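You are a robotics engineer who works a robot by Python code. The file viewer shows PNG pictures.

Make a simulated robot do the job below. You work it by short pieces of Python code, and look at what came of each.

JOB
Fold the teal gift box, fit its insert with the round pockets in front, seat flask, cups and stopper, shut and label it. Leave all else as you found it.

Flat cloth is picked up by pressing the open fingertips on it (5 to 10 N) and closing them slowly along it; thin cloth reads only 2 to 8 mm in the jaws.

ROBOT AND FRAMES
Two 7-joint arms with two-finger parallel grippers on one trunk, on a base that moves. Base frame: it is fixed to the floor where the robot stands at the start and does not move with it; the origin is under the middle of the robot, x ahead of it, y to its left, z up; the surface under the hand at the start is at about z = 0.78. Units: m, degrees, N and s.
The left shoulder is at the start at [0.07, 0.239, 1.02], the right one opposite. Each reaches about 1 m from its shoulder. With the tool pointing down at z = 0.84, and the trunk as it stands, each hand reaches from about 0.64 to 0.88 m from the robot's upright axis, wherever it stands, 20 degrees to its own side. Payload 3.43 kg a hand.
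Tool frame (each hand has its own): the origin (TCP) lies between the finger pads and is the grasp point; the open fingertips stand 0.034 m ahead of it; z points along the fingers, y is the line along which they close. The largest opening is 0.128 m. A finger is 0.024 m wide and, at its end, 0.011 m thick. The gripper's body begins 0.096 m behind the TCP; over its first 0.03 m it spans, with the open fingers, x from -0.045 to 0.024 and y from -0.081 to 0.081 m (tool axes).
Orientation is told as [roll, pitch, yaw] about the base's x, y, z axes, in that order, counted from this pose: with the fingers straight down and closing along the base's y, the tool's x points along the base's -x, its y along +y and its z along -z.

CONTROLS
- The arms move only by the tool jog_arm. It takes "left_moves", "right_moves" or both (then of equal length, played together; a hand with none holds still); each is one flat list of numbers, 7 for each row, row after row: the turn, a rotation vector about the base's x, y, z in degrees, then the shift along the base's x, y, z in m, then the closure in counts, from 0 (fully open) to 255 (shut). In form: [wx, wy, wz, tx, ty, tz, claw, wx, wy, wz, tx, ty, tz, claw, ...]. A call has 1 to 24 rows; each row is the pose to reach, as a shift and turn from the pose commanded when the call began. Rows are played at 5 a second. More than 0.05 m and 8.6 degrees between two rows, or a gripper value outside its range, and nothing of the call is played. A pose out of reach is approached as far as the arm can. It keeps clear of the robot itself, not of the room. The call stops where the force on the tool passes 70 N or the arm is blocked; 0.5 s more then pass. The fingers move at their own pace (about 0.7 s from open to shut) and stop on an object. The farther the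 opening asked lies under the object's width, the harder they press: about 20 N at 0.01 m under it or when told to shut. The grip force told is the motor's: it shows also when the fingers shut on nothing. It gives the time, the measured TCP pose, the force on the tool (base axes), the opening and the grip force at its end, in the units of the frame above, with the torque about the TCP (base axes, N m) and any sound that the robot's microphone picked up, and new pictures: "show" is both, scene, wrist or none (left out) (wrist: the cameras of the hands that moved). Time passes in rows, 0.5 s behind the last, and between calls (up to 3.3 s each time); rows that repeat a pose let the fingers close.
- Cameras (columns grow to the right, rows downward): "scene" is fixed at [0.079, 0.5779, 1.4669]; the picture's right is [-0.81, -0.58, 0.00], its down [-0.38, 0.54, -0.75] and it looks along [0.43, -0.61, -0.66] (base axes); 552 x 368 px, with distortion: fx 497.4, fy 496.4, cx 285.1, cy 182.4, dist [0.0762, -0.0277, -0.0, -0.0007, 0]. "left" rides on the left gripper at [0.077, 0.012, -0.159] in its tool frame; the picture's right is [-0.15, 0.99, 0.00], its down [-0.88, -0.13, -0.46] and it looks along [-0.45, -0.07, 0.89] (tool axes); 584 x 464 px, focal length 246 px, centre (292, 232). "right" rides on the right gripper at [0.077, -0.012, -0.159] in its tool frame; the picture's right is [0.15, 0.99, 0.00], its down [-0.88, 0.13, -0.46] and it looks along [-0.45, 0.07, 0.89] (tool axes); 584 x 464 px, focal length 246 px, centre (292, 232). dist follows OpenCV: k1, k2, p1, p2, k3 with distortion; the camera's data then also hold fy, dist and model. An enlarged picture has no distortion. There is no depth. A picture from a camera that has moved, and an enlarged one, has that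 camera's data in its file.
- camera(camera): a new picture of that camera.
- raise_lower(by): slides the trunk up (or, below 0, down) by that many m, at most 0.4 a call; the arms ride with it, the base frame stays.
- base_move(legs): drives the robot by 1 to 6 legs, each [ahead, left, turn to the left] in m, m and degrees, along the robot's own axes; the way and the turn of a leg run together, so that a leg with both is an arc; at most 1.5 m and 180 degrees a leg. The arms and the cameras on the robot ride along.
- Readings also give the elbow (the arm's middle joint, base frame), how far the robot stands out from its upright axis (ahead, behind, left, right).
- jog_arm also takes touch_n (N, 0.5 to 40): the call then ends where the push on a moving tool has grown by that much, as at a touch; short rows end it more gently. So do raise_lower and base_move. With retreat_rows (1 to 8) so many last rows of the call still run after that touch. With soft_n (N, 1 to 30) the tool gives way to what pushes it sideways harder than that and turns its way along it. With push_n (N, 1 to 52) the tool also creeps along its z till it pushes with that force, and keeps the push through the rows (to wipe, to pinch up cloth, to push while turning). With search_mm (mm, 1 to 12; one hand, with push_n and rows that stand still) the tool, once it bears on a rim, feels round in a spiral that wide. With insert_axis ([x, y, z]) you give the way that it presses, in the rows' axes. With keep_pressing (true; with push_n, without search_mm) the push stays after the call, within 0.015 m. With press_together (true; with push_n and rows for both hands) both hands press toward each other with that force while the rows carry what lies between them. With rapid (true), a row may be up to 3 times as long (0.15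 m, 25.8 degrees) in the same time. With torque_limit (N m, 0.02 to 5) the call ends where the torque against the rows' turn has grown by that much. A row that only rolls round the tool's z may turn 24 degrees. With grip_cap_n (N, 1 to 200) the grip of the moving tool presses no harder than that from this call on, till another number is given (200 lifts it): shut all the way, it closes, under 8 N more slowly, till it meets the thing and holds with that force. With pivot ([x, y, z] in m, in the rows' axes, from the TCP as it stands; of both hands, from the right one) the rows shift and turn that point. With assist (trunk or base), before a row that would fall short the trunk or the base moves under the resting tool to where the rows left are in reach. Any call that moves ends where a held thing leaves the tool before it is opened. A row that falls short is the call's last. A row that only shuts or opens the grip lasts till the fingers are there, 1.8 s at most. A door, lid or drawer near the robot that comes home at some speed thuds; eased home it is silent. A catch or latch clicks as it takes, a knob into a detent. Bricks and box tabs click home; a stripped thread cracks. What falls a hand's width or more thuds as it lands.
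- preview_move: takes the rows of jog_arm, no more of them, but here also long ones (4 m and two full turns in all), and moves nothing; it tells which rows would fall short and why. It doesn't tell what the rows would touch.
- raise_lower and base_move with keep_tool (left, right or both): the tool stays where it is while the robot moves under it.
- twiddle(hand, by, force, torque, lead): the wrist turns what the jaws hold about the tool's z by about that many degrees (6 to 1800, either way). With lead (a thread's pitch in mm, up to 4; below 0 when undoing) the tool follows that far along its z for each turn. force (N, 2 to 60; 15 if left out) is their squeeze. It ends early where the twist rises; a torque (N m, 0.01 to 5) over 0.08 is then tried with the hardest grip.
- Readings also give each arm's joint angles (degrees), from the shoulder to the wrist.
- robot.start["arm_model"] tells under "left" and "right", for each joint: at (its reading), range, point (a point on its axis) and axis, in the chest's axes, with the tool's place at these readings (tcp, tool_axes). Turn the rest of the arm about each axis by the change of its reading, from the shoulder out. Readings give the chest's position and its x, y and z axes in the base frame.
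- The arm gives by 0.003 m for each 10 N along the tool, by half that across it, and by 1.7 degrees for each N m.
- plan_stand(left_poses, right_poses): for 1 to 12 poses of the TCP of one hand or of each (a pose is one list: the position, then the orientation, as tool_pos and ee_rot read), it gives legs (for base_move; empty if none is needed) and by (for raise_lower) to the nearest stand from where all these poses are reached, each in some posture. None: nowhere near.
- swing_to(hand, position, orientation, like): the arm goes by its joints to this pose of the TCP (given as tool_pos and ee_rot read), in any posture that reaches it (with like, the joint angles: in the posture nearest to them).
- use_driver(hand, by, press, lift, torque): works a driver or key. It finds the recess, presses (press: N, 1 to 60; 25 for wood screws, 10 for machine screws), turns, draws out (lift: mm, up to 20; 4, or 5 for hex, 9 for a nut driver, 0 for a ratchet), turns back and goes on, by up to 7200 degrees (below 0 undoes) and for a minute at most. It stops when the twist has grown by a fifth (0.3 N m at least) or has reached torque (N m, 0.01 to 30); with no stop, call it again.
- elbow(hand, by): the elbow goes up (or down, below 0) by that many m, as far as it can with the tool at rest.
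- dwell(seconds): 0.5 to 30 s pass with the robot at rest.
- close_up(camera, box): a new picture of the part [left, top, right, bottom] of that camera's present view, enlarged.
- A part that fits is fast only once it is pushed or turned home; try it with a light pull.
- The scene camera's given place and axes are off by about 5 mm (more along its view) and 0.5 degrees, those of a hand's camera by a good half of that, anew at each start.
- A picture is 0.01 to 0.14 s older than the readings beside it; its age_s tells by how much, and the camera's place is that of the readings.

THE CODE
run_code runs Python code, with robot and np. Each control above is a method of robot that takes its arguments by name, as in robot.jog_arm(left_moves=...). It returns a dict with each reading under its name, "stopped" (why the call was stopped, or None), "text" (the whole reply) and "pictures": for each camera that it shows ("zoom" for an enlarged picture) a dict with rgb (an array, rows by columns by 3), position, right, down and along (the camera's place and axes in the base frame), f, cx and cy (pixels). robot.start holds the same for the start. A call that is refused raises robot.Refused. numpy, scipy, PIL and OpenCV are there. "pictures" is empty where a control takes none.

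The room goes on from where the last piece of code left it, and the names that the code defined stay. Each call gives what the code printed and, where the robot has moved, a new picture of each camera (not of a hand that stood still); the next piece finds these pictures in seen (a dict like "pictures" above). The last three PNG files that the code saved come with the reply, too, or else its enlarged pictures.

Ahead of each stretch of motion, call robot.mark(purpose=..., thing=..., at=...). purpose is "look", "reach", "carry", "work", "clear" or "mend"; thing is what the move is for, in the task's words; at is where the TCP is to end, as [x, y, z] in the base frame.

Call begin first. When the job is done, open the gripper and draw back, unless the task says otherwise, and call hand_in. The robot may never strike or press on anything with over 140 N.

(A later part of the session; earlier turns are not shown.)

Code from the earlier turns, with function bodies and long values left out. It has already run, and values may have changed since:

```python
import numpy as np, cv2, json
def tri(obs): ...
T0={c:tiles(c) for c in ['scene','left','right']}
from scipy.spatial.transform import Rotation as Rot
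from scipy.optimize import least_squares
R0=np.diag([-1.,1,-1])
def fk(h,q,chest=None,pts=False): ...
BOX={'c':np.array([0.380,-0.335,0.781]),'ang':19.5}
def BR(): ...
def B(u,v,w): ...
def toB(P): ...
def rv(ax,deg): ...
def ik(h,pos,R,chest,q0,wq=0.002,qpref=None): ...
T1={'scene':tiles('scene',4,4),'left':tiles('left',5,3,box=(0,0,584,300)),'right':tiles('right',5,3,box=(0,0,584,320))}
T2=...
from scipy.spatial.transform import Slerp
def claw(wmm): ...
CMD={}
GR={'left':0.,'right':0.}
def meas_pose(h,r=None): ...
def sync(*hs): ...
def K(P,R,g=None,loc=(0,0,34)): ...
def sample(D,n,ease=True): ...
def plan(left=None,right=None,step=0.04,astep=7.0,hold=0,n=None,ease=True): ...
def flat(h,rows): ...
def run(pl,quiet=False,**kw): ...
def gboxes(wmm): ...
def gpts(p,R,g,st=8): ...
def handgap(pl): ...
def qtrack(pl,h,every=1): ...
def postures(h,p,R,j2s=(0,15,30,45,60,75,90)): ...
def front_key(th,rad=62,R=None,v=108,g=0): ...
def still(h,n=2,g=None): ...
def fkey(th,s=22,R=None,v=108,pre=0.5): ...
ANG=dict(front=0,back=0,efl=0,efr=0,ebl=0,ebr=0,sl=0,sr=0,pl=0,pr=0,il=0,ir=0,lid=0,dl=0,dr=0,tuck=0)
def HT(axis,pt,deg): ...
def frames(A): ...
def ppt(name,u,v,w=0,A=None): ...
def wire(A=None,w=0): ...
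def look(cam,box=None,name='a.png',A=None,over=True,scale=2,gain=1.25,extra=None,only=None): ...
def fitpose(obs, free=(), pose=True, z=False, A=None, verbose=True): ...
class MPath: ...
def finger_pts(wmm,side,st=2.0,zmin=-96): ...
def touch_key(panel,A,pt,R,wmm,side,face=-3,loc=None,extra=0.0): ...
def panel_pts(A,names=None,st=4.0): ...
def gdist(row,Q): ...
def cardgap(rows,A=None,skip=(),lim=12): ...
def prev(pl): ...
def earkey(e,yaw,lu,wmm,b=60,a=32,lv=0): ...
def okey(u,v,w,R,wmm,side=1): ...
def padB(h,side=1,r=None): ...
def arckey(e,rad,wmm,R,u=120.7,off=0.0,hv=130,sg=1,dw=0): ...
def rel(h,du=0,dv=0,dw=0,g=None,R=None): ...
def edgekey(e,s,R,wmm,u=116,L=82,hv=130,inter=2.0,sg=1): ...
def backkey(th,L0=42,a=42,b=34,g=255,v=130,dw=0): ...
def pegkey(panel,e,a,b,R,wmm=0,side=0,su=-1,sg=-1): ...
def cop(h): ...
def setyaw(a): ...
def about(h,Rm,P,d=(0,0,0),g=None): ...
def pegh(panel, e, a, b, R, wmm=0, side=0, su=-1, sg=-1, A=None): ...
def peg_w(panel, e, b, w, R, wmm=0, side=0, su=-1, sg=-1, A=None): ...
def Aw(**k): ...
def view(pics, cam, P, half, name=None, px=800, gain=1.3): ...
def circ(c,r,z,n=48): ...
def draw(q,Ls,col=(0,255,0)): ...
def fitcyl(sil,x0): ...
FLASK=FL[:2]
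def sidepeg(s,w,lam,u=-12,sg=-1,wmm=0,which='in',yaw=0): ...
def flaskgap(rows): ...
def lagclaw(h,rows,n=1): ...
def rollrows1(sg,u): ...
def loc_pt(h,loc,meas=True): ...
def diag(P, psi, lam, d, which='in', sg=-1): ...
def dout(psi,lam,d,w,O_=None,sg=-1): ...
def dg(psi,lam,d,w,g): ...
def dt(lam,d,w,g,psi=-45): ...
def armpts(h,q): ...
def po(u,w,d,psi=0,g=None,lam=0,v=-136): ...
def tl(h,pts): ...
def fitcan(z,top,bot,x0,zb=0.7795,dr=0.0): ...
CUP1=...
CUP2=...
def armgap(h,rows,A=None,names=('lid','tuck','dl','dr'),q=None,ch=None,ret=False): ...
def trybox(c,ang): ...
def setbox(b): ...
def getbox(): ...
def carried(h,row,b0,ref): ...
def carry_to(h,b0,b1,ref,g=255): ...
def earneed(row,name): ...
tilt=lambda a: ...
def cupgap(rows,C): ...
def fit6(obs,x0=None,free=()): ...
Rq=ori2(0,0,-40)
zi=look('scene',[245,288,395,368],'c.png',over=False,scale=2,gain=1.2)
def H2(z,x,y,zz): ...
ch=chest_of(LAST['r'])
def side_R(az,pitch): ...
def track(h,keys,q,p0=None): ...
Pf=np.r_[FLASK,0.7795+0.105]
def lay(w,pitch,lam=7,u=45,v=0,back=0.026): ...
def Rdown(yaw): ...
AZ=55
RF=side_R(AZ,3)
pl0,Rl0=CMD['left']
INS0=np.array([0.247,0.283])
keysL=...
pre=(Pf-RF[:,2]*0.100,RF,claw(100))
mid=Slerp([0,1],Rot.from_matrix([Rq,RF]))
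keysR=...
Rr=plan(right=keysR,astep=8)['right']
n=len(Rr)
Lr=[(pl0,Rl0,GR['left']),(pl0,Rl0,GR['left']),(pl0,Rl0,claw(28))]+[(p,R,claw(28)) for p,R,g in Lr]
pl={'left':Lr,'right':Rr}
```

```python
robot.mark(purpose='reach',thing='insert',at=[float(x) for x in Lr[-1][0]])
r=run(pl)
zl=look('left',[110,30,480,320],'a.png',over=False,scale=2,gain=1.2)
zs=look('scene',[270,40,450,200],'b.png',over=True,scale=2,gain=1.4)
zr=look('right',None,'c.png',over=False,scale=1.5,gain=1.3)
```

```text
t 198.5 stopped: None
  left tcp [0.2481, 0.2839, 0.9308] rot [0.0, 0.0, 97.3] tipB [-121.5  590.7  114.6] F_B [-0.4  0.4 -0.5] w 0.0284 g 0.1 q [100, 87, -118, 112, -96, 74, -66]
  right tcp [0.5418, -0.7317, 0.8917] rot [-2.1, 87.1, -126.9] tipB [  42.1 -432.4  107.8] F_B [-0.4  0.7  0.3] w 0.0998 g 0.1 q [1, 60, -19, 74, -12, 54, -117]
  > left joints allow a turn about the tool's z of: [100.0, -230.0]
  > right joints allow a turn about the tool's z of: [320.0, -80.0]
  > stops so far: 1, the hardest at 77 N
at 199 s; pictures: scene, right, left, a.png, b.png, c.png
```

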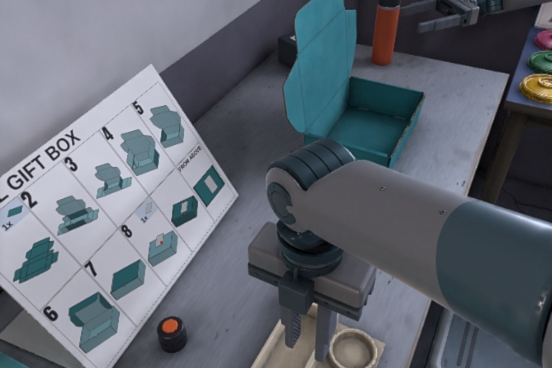

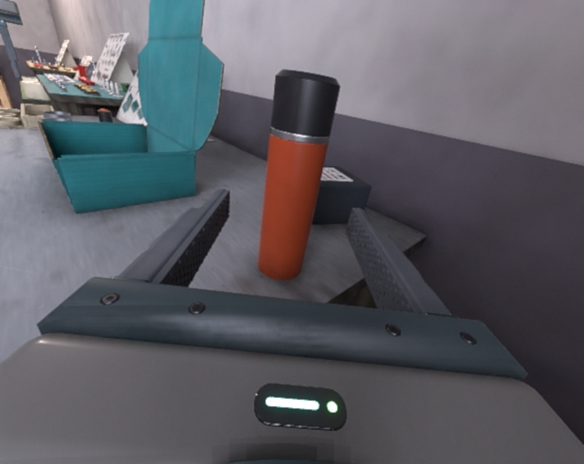

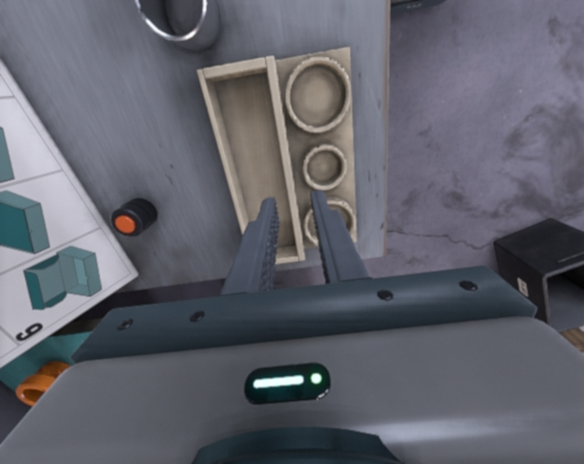

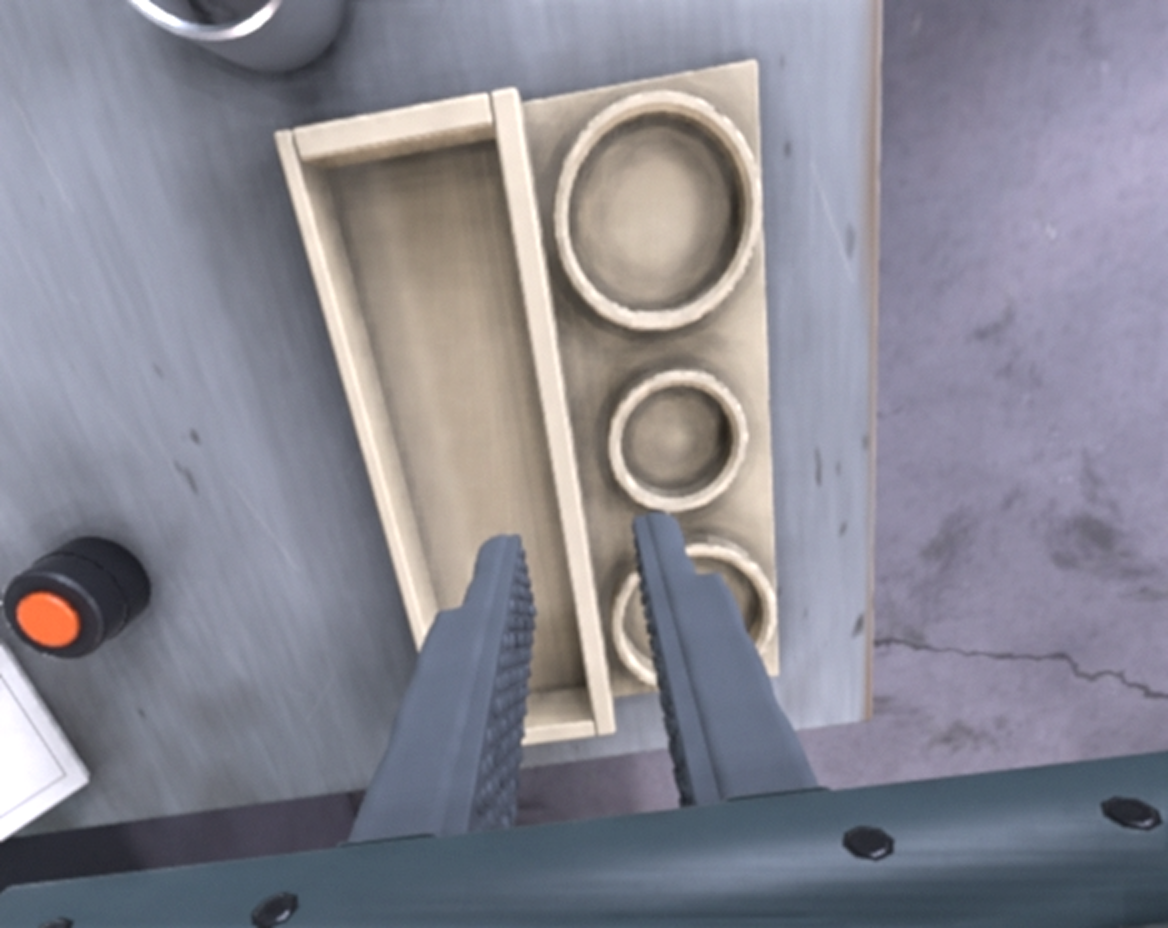

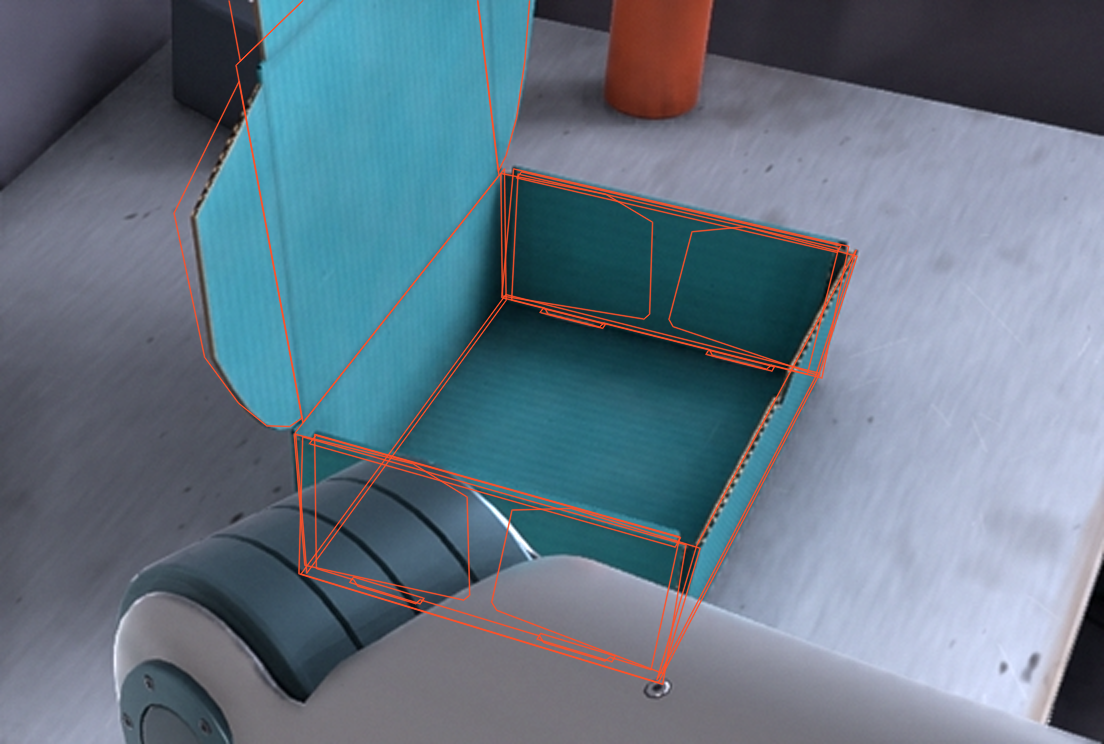

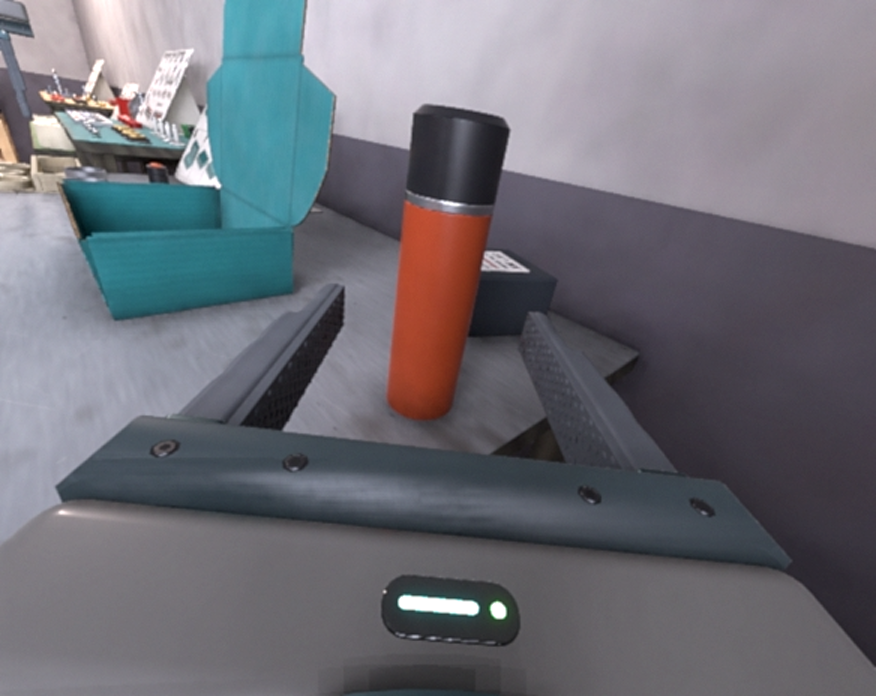

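```python
for nm,a,b in (('back_r',(373,169),(276,131)),('div_r',(691,305),(517,88)),('div_r2',(656,290),(490,92)),('c1',(1029,535),(757,60)),('foot',(684,385),(522,102))):
    X,e=tri([(zi,a[0]/2,a[1]/2),(zl,b[0]/2,b[1]/2)]);print(nm,X.round(4),np.round(np.array(e)*1000,1))
ZL_INS=zl
z2=look('left',[280,125,365,265],'a.png',over=False,scale=2,gain=1.1)
z3=look('left',[195,40,365,150],'b.png',over=False,scale=2,gain=1.1)
```

```text
back_r [0.3388 0.1746 0.8121] [1. 1.]
div_r [0.2656 0.165  0.8109] [0.8 0.8]
div_r2 [0.2737 0.1658 0.8106] [0.9 0.9]
c1 [0.189  0.1549 0.781 ] [0.7 0.7]
foot [0.2656 0.1645 0.781 ] [1. 1.]
at 199 s; pictures: a.png, b.png
```

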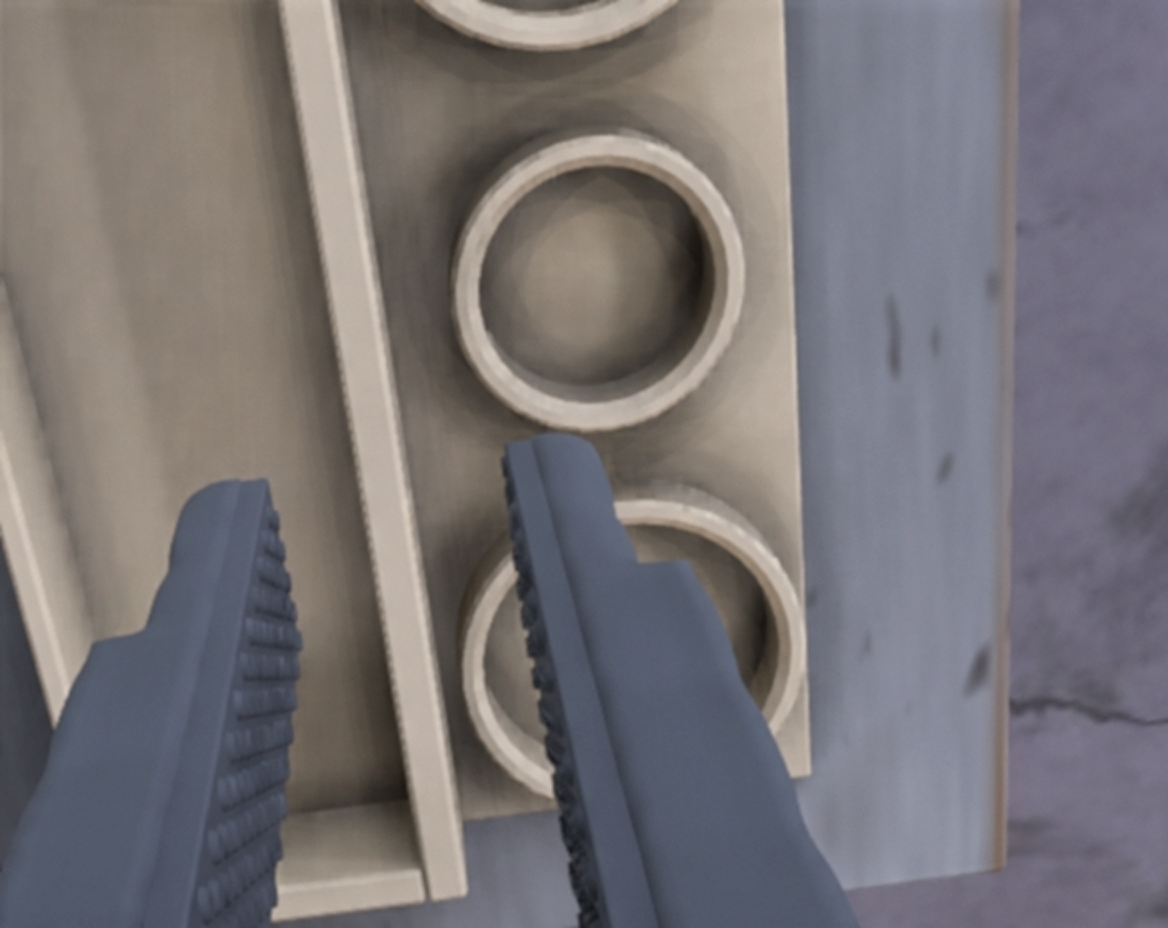

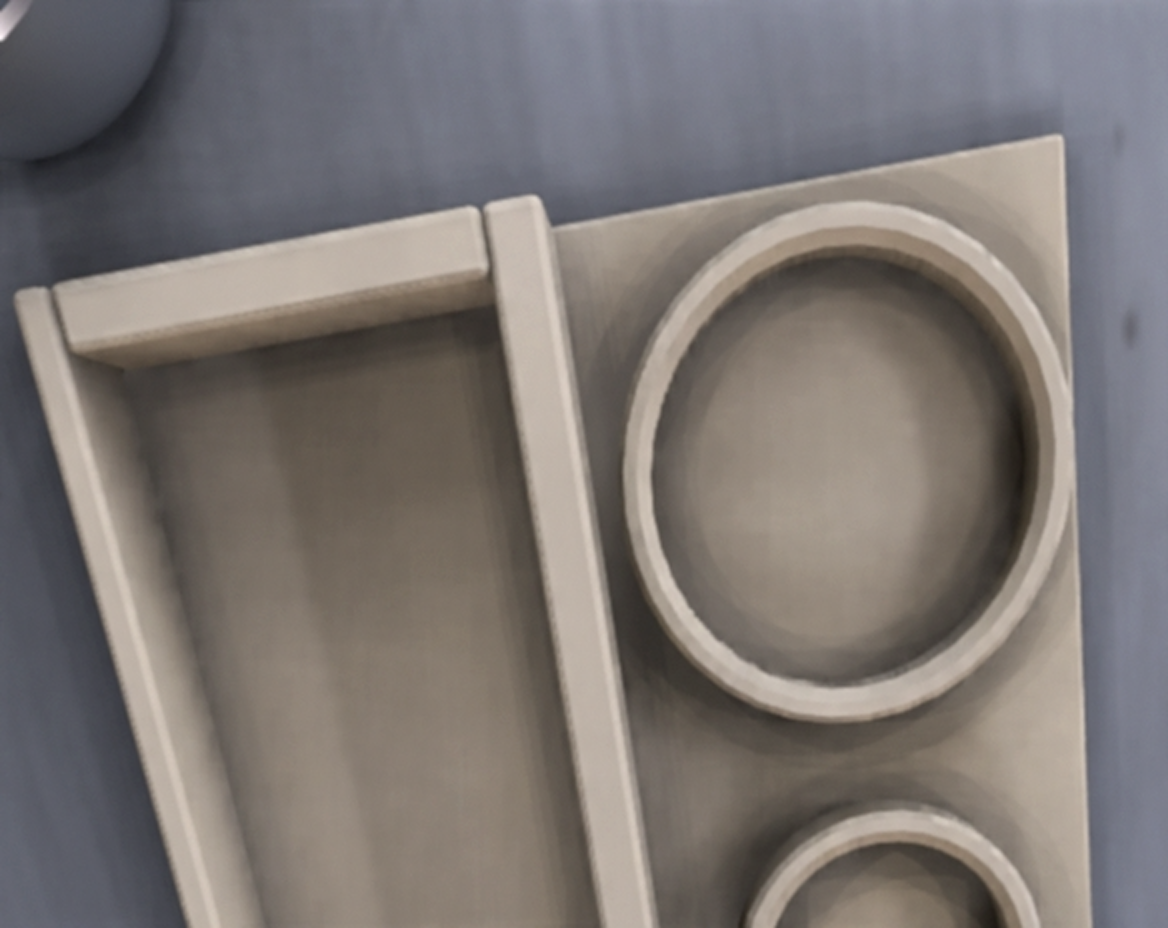

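```python
ZP,ZW=0.7825,0.8125
pts=dict(br=H2(z3,14,292,ZW),dr=H2(z3,540,194,ZW),dr2=H2(z3,484,204,ZW),fr=H2(z3,1062,134,ZP),fl=H2(z2,811,774,ZP),dl=H2(z2,468,895,ZW),dl2=H2(z2,428,901,ZW),e_r=H2(z3,486,270,ZW),e_l=H2(z2,420,868,ZW),b_in=H2(z3,52,288,ZW),footl=H2(z2,463,820,ZP),footr=H2(z3,553,228,ZP))
e=(pts['dl']-pts['dr']+pts['fl']-pts['fr'])[:2];e/=np.linalg.norm(e);IA=np.degrees(np.arctan2(-e[0],e[1]));eu=np.array([e[1],-e[0]])
IC=(pts['br'][:2]+pts['fl'][:2])/2
toI=lambda p:np.round([(p[:2]-IC)@eu*1000,(p[:2]-IC)@e*1000],1)
print(IC,IA,{k:toI(v).tolist() for k,v in pts.items()})
def ring(z,P,zz):
    Q=np.array([H2(z,x,y,zz)[:2] for x,y in P]);r=least_squares(lambda x:np.linalg.norm(Q-x[:2],axis=1)-x[2],np.r_[Q.mean(0),0.03]);return r.x
# ring height from two views
for zz in (0.796,0.799,0.802,0.805,0.808):
    a=ring(zi,[(620,580),(970,610),(780,425),(900,712),(660,470),(915,478)],zz);b=ring(z3,[(624,470),(1073,440),(865,200),(830,722),(700,270),(1000,650)],zz)
    print(zz,toI(a),round(a[2]*1000,1),toI(b),round(b[2]*1000,1))
ZR=0.802
for nm,z,P in (('cupR out',z3,[(624,470),(1073,440),(865,200),(830,722),(700,270),(1000,650)]),('cupR in',z3,[(654,470),(1038,450),(850,247),(835,686)]),('stop out',z2,[(455,290),(746,270),(605,134),(585,431)]),('stop in',z2,[(482,290),(712,270),(595,166),(590,402)]),('cupL out',z2,[(464,665),(806,640),(650,500),(550,795),(775,735)])):
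    x=ring(z,P,ZR);print(nm,toI(x),round(x[2]*1000,1))
```

```text
[0.2499676 0.2803798] 7.464967674035893 {'br': [75.7, -116.1], 'dr': [1.4, -116.0], 'dr2': [9.1, -116.1], 'fr': [-75.6, -116.0], 'fl': [-75.7, 116.1], 'dl': [1.5, 115.8], 'dl2': [9.9, 116.1], 'e_r': [10.4, -108.7], 'e_l': [10.4, 107.8], 'b_in': [70.4, -115.7], 'footl': [1.2, 116.2], 'footr': [1.3, -116.0]}
0.796 [-39.8 -77.6] 34.4 [-38.2 -76.1] 34.9
0.799 [-40.3 -75.8] 34.3 [-37.9 -76.1] 34.6
0.802 [-40.7 -74.1] 34.1 [-37.6 -76.1] 34.2
0.805 [-41.1 -72.3] 33.9 [-37.3 -76. ] 33.9
0.808 [-41.5 -70.6] 33.8 [-37. -76.] 33.5
cupR out [-37.6 -76.1] 34.2
cupR in [-37.3 -76.1] 28.9
stop out [-37.6  -1.4] 25.9
stop in [-37.1  -1.7] 20.6
cupL out [-37.7  73.1] 33.9
at 199 s; pictures: none, as the robot has not moved
```

```python
zr=look('right',[230,60,370,290],'a.png',over=False,scale=2,gain=1.3,extra=[circ(FLASK,0.0286,zz) for zz in (0.7795,0.885,0.9915)])
zb=look('right',[20,0,260,225],'b.png',over=True,scale=2,gain=1.3)
```

```text
at 199 s; pictures: a.png, b.png
```

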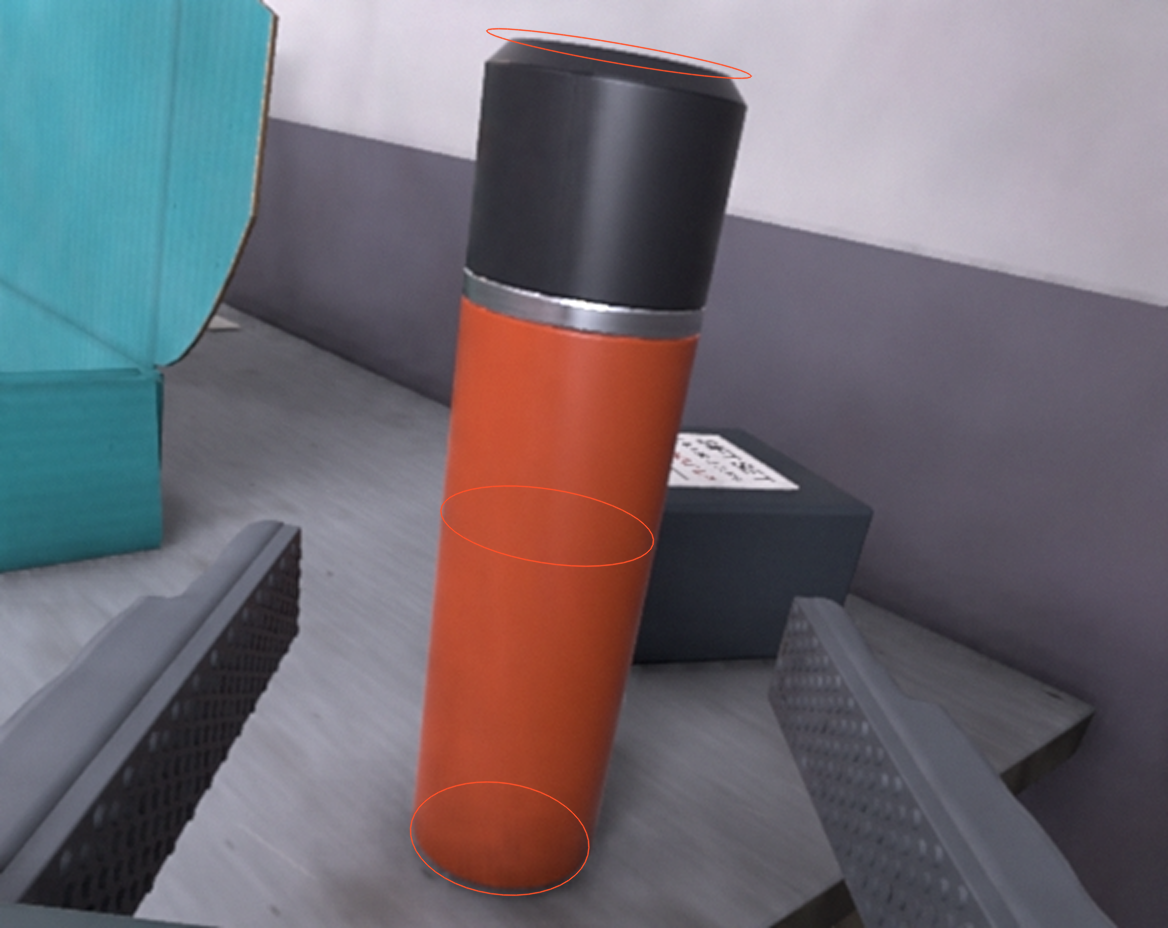

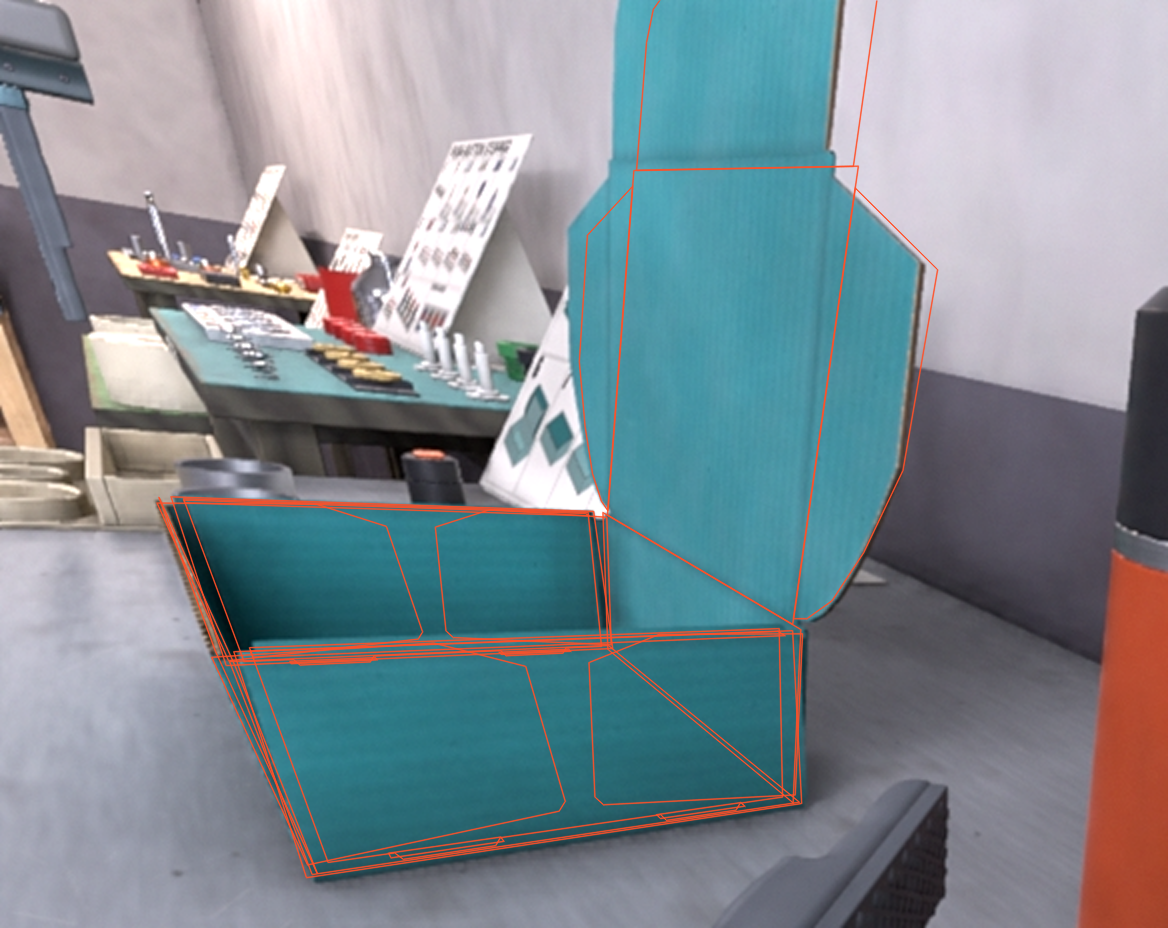

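```python
ANG['lid']=0
def IP(u,v,z): return np.r_[IC+(eu*u+e*v)/1000,z]
Ri=Rdown(IA+90)
keys=[(IP(5.4,0,0.865),Ri,claw(20)),(IP(5.4,0,0.834),Ri,claw(20),0.018)]
pl=plan(left=keys);pl['left']=[(p,R,claw(20)) for p,R,g in pl['left']]+[(IP(5.4,0,0.833),Ri,claw(20))]+[(IP(5.4,0,0.833),Ri,255)]*2
robot.mark(purpose='reach',thing='insert',at=[float(x) for x in keys[-1][0]])
r=run(pl)
zl=look('left',[110,0,480,320],'a.png',over=False,scale=2,gain=1.1)
```

```text
t 200.5 stopped: None
  left tcp [0.2552, 0.2811, 0.8341] rot [0.1, 0.0, 97.3] tipB [-115.   586.9   17.9] F_B [0.4 1.4 1.5] w 0.0074 g 19.7 q [89, 80, -122, 105, -100, 58, -63]
  right tcp [0.5417, -0.7316, 0.8919] rot [-0.1, 87.1, -124.9] tipB [  42.  -432.3  108. ] F_B [-0.3 -1.3 -0.1] w 0.0998 g 0.0 q [1, 60, -19, 74, -12, 54, -117]
  > left joints allow a turn about the tool's z of: [110.0, -230.0]
  > stops so far: 1, the hardest at 77 N
at 201 s; pictures: scene, left, a.png
```

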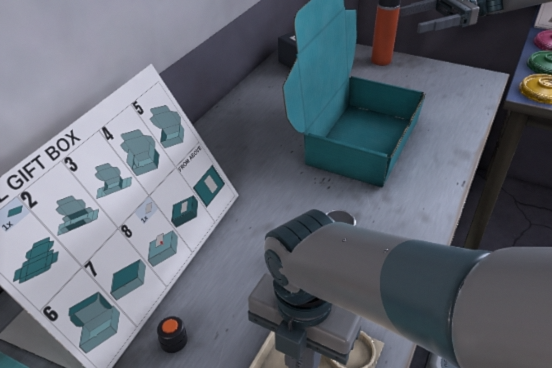

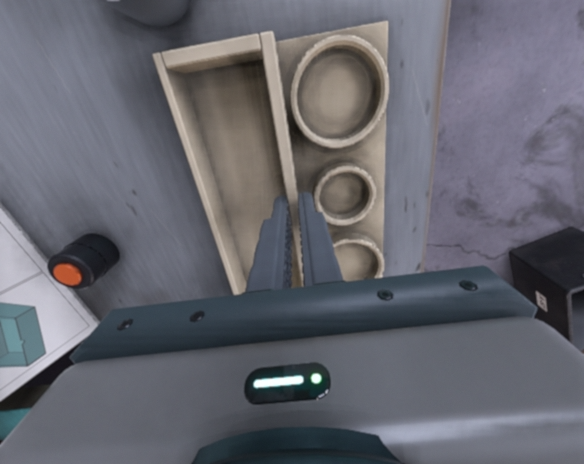

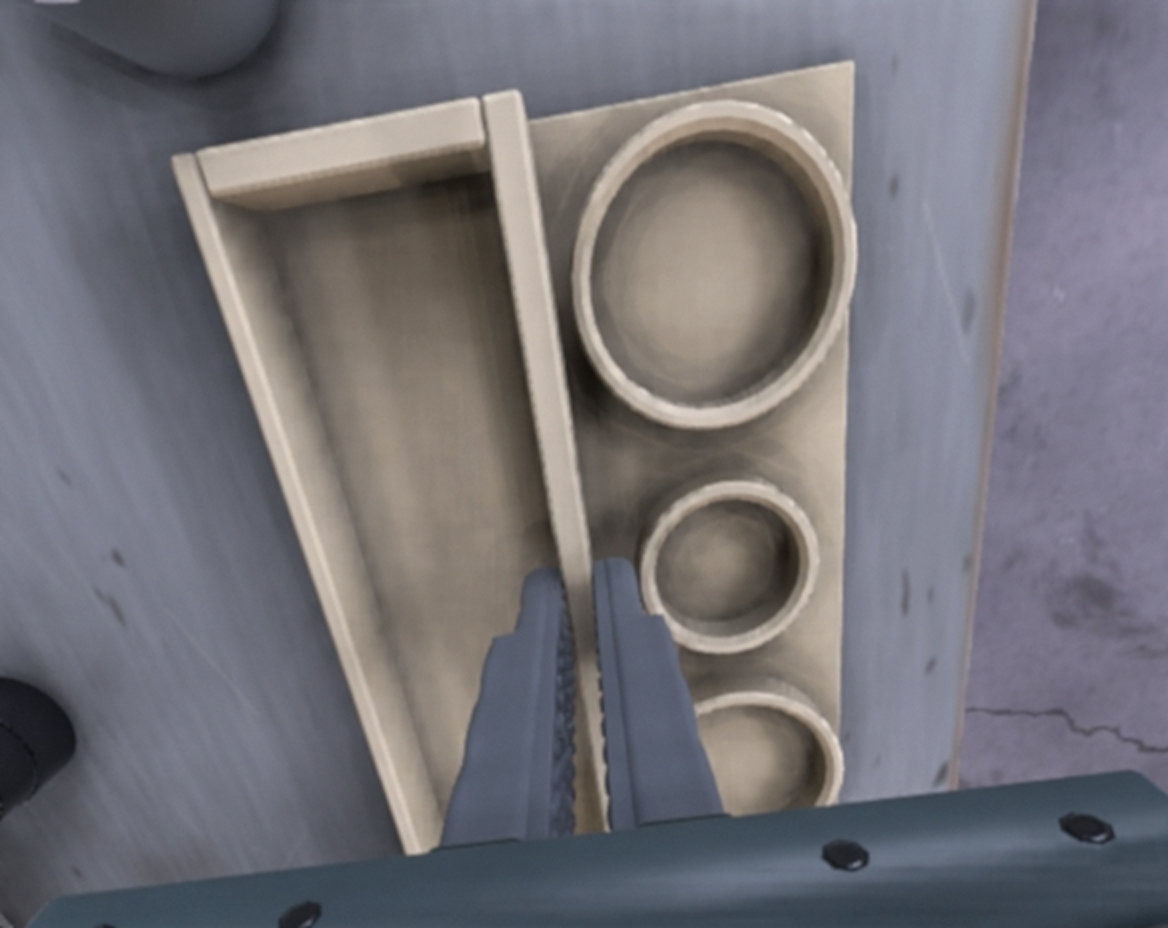

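```python
HI=meas_pose('left')[0][2]-0.7795
def insB(u,v,w,dyaw=0): return (B(u+5.4,v,w)+np.array([0,0,HI]),Rdown(BOX['ang']+90+dyaw),255)
p0=CMD['left'][0]
keys=[(p0+np.array([0,0,0.03]),Ri,255,0.025),(p0+np.array([0.002,-0.005,0.085]),Ri,255),(np.array([0.30,0.15,0.955]),Ri,255),insB(-25,130,118),insB(0,25,105),insB(3,0,92)]
pl=plan(left=keys,step=0.045)
print(len(pl['left']),HI,armgap('left',pl['left'][::3],ret=True));cardgap(pl['left'],lim=15);print(handgap(pl)[-1])
robot.mark(purpose='carry',thing='insert',at=[float(x) for x in insB(4,0,0)[0]])
r=run(pl)
def inswire(c,ang,zb):
    Rm=rv('w',ang);F=lambda L,h:np.array([np.r_[c[:2],zb]+Rm@np.array([u,v,h])/1000 for u,v in L])
    o=[F([(-75.7,-116.1),(75.7,-116.1),(75.7,116.1),(-75.7,116.1)],3),F([(1.4,-116.1),(75.7,-116.1),(75.7,116.1),(1.4,116.1)],33),F([(9.5,-108.2),(70.4,-108.2),(70.4,108.2),(9.5,108.2)],33)]
    t=np.linspace(0,2*np.pi,40,endpoint=False)
    for v,rr in ((-76,34.6),(0,26),(76,34.6)): o.append(F([(-38+rr*np.cos(a),v+rr*np.sin(a)) for a in t],19))
    return o
pm,Rm=meas_pose('left');ci=pm-BR()@np.array([0.0054,0,0])
zl=look('left',[100,0,480,320],'a.png',over=True,scale=2,gain=1.2,extra=inswire(ci,BOX['ang'],pm[2]-HI),only=['pr','pl','front','back'])
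zs=look('scene',[280,40,440,195],'b.png',over=True,scale=2,gain=1.3,extra=inswire(ci,BOX['ang'],pm[2]-HI),only=['pr','pl','front','back','sl'])
zr=look('right',[20,60,240,225],'c.png',over=True,scale=1.5,gain=1.3,extra=inswire(ci,BOX['ang'],pm[2]-HI),only=['pr','pl','front','back','sr'])
```

```text
17 0.05459999999999998 ([(413, 28, 0), (387, 28, 0), (294, 21, 0), (201, 23, 0), (121, 32, 0), (84, 36, 0)], [[88, 81, -119, 106, -100, 61, -63], [95, 81, -113, 116, -97, 74, -55], [95, 67, -110, 123, -97, 76, -34], [92, 48, -107, 121, -97, 76, -17], [91, 30, -104, 112, -95, 77, -7], [88, 13, -103, 97, -93, 77, -6]])
336
t 205.4 stopped: None
  left tcp [0.4631, -0.2799, 0.9293] rot [0.1, -0.4, 98.4] tipB [  7.7   1.6 113.1] F_B [-0.5  0.4 -0.8] w 0.0074 g 20.1 q [90, 11, -106, 96, -92, 75, -5]
  right tcp [0.5417, -0.7323, 0.8907] rot [-0.8, 87.0, -125.7] tipB [  42.  -433.   106.7] F_B [-0.4  0.1 -0.4] w 0.0998 g 0.1 q [1, 62, -20, 75, -10, 53, -118]
  > left joints allow a turn about the tool's z of: [160.0, -180.0]
  > stops so far: 1, the hardest at 77 N
at 205 s; pictures: scene, left, a.png, b.png, c.png
```

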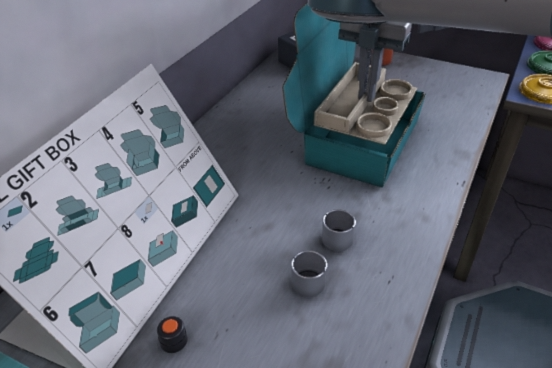

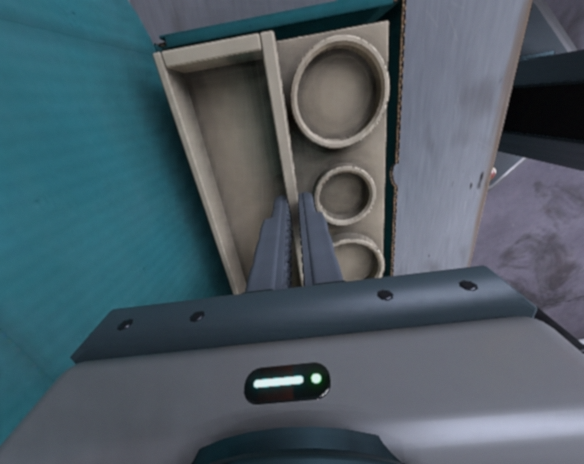

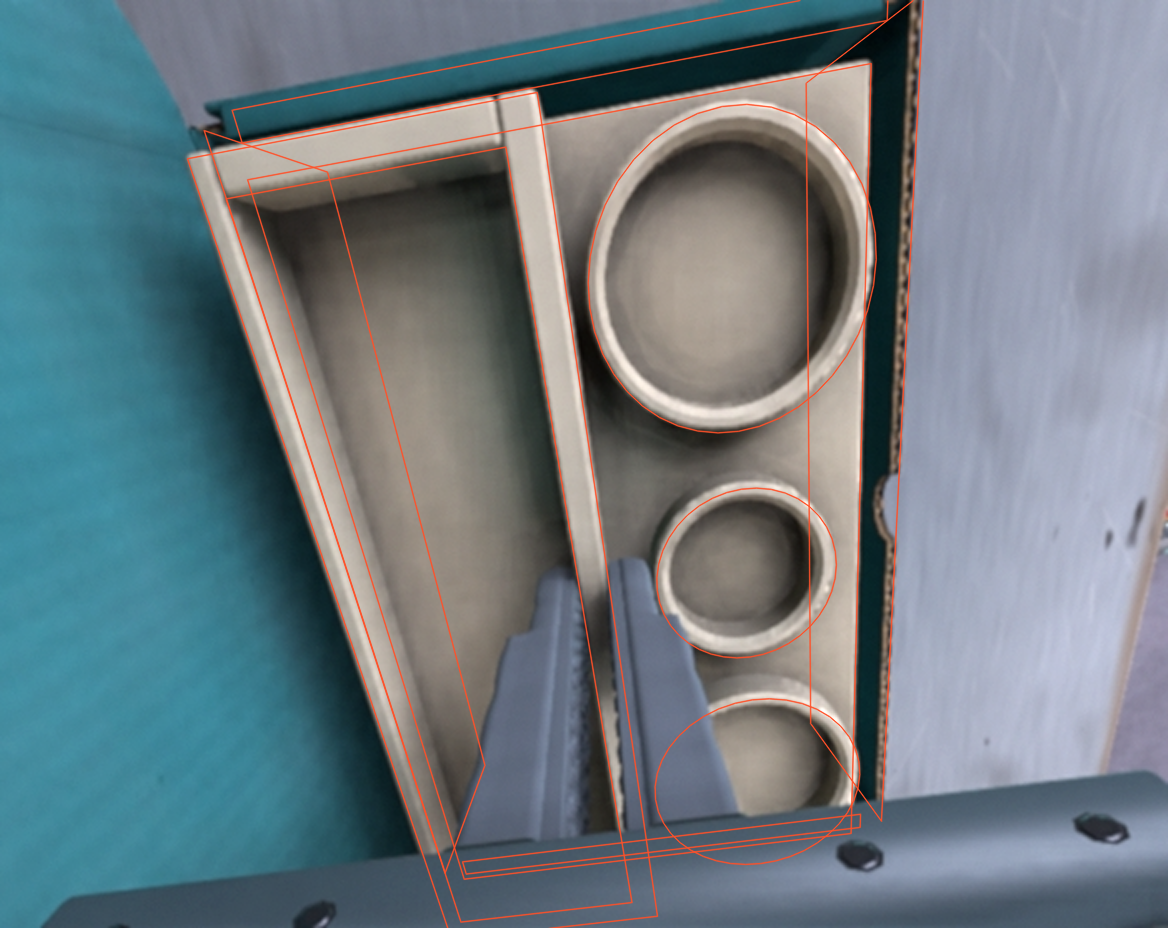

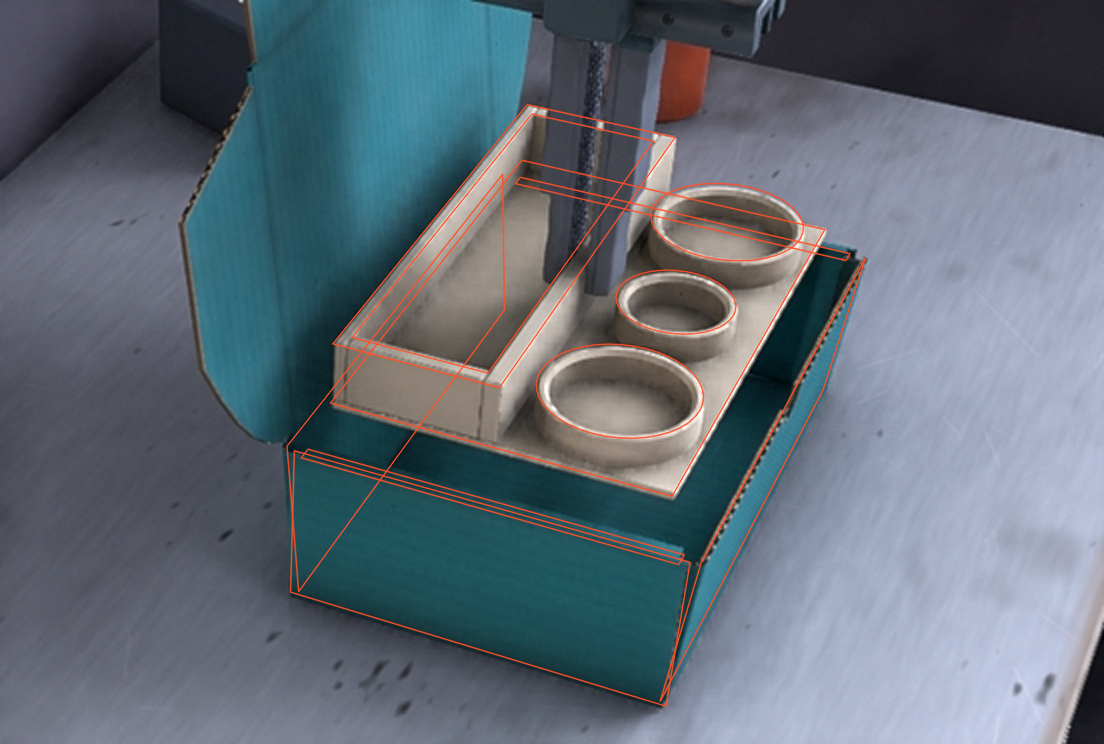

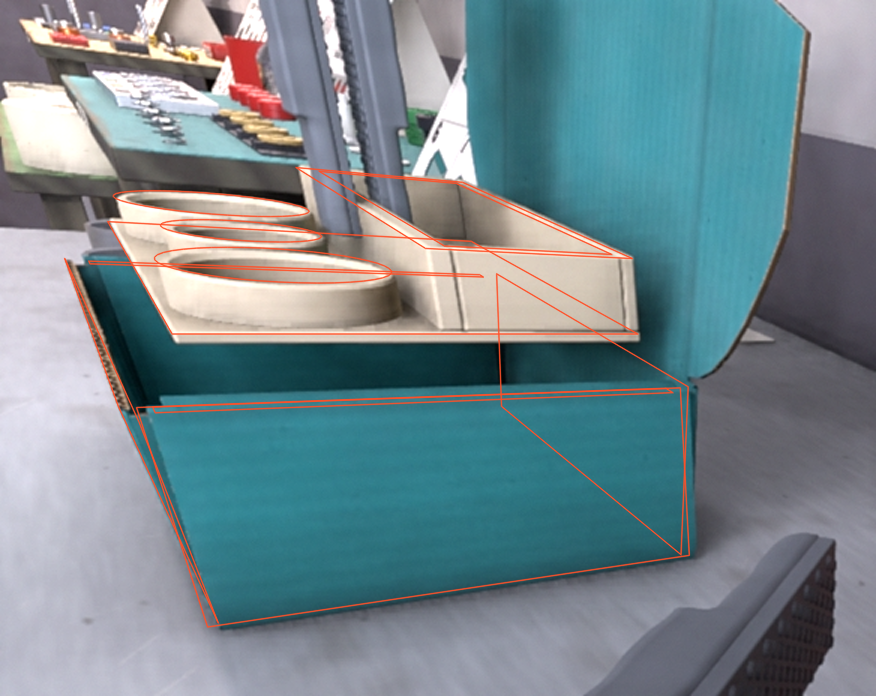

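```python
BOX['c']=BOX['c']+BR()@np.array([0.0015,-0.001,0])
keys=[insB(4,-1,70),insB(4,-1,10),(*insB(4,-1,-2.5),0.006)]
pl=plan(left=keys,step=0.022)
n=len(pl['left'])
FLASK=FLASK+RF[:2,1]*0.0006;print(RF.round(2))
RF0=side_R(AZ,0);Pf=np.r_[FLASK,0.7795+0.1052]
gR=(Pf-RF0[:,2]*0.027,RF0,claw(80))
Rr=plan(right=[gR],n=n-3)['right'];pl['right']=Rr+[(gR[0],gR[1],claw(70)),(gR[0],gR[1],claw(58)),(gR[0],gR[1],claw(40))]
print(n,flaskgap(Rr));cardgap(pl['left'],lim=12)
r=run(pl)
pm,Rm=meas_pose('left');ci=pm-BR()@np.array([0.0054,0,0])
zl=look('left',[100,0,480,320],'a.png',over=True,scale=2,gain=1.5,extra=inswire(ci,BOX['ang'],pm[2]-HI),only=['floor'])
zr=look('right',None,'c.png',over=False,scale=1.5,gain=1.3,extra=[circ(FLASK,0.0286,zz) for zz in (0.7795,0.885,0.9915)])
```

```text
[[ 0.03  0.82  0.57]
 [ 0.04 -0.57  0.82]
 [ 1.    0.   -0.05]]
7 11
  row 3 {'lid': 10}
  row 4 {'lid': 10}
  row 5 {'lid': 9}
  row 6 {'lid': 9}
t 207.6 stopped: None
  left tcp [0.4655, -0.281, 0.8364] rot [0.0, -0.3, 98.4] tipB [ 8.5  1.1 20.2] F_B [0.  0.3 6.9] w 0.0074 g 19.7 q [82, 9, -110, 90, -98, 69, -6]
  right tcp [0.5825, -0.6734, 0.8846] rot [-48.6, 89.7, -173.6] tipB [  89.6 -379.8  102.3] F_B [-0.3 -0.5 -0.4] w 0.0571 g 19.9 q [10, 55, -24, 73, -14, 50, -116]
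  > left joints allow a turn about the tool's z of: [160.0, -180.0]
  > right joints allow a turn about the tool's z of: [320.0, -80.0]
  > stops so far: 1, the hardest at 77 N
at 208 s; pictures: scene, right, left, a.png, c.png
```

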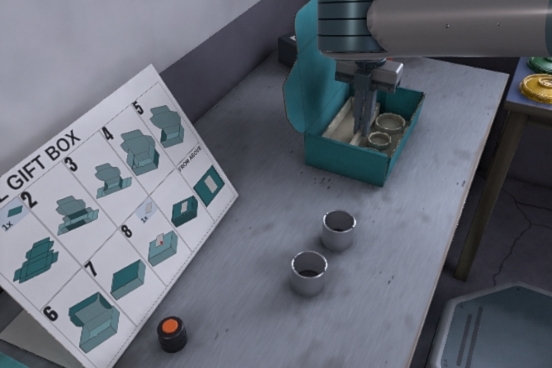

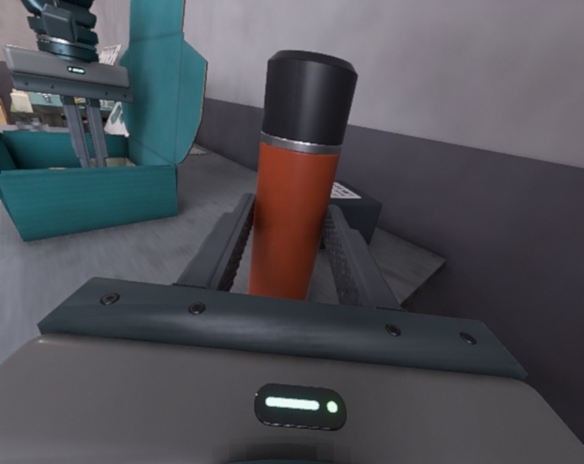

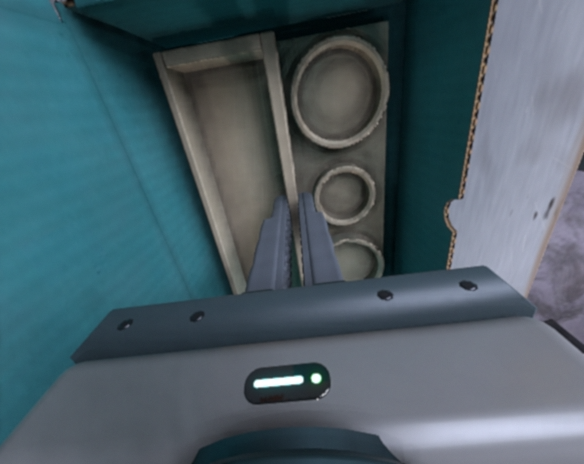

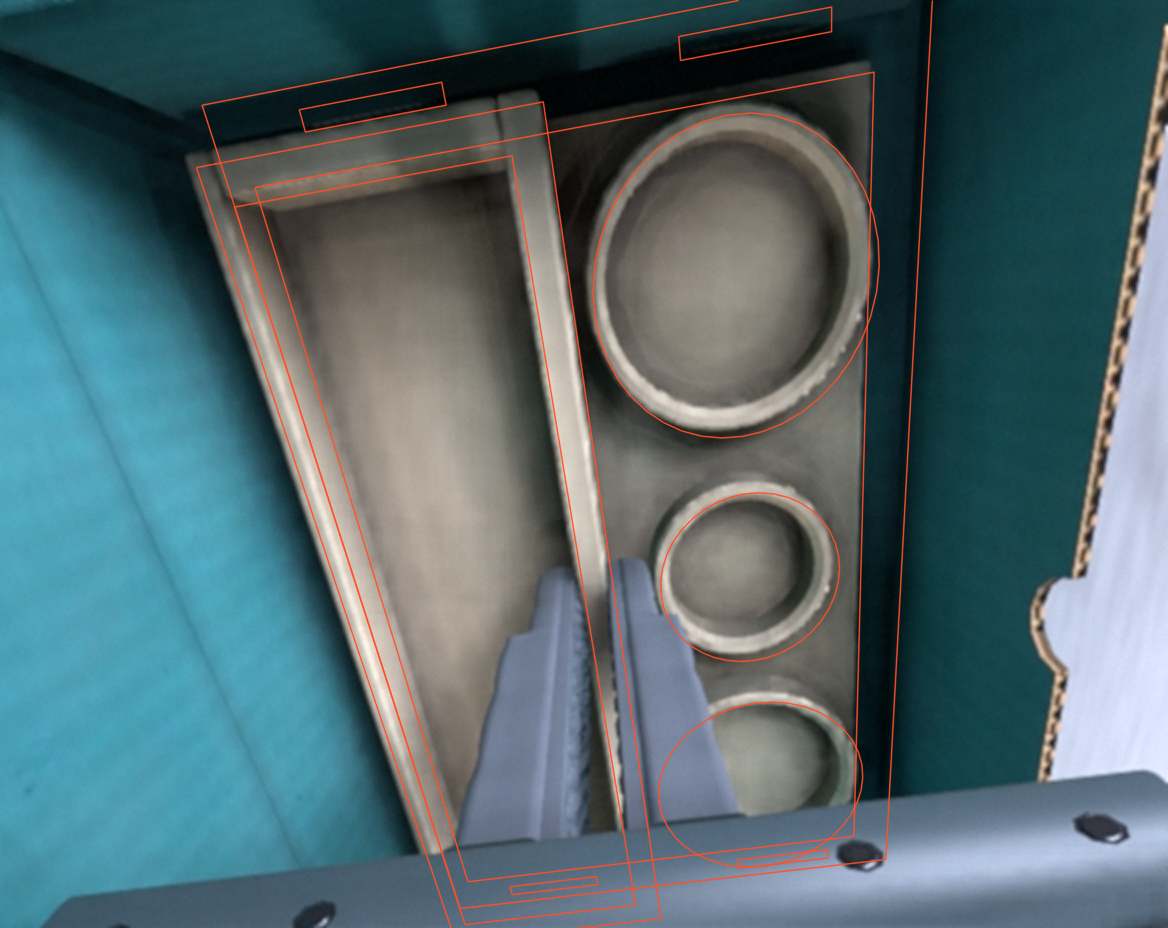

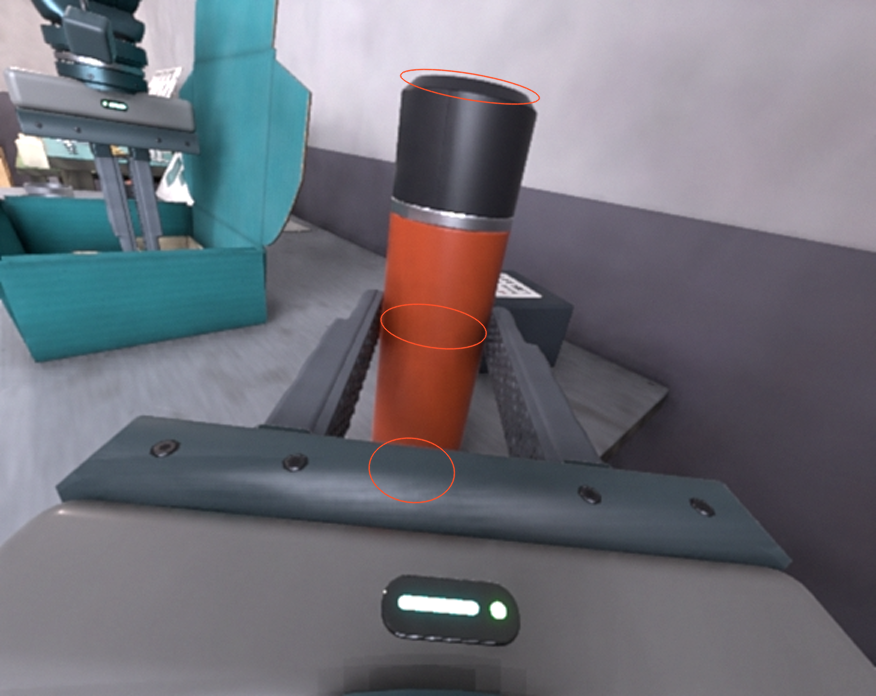

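```python
z1=look('left',[260,0,420,90],'a.png',over=False,scale=2,gain=4.0)
z2=look('left',[130,0,290,100],'b.png',over=False,scale=2,gain=4.0)
print(pm,toB(ci))
```

```text
[ 0.4655 -0.281   0.8364] [ 3.07590421  0.90406464 54.2       ]
at 208 s; pictures: a.png, b.png
```

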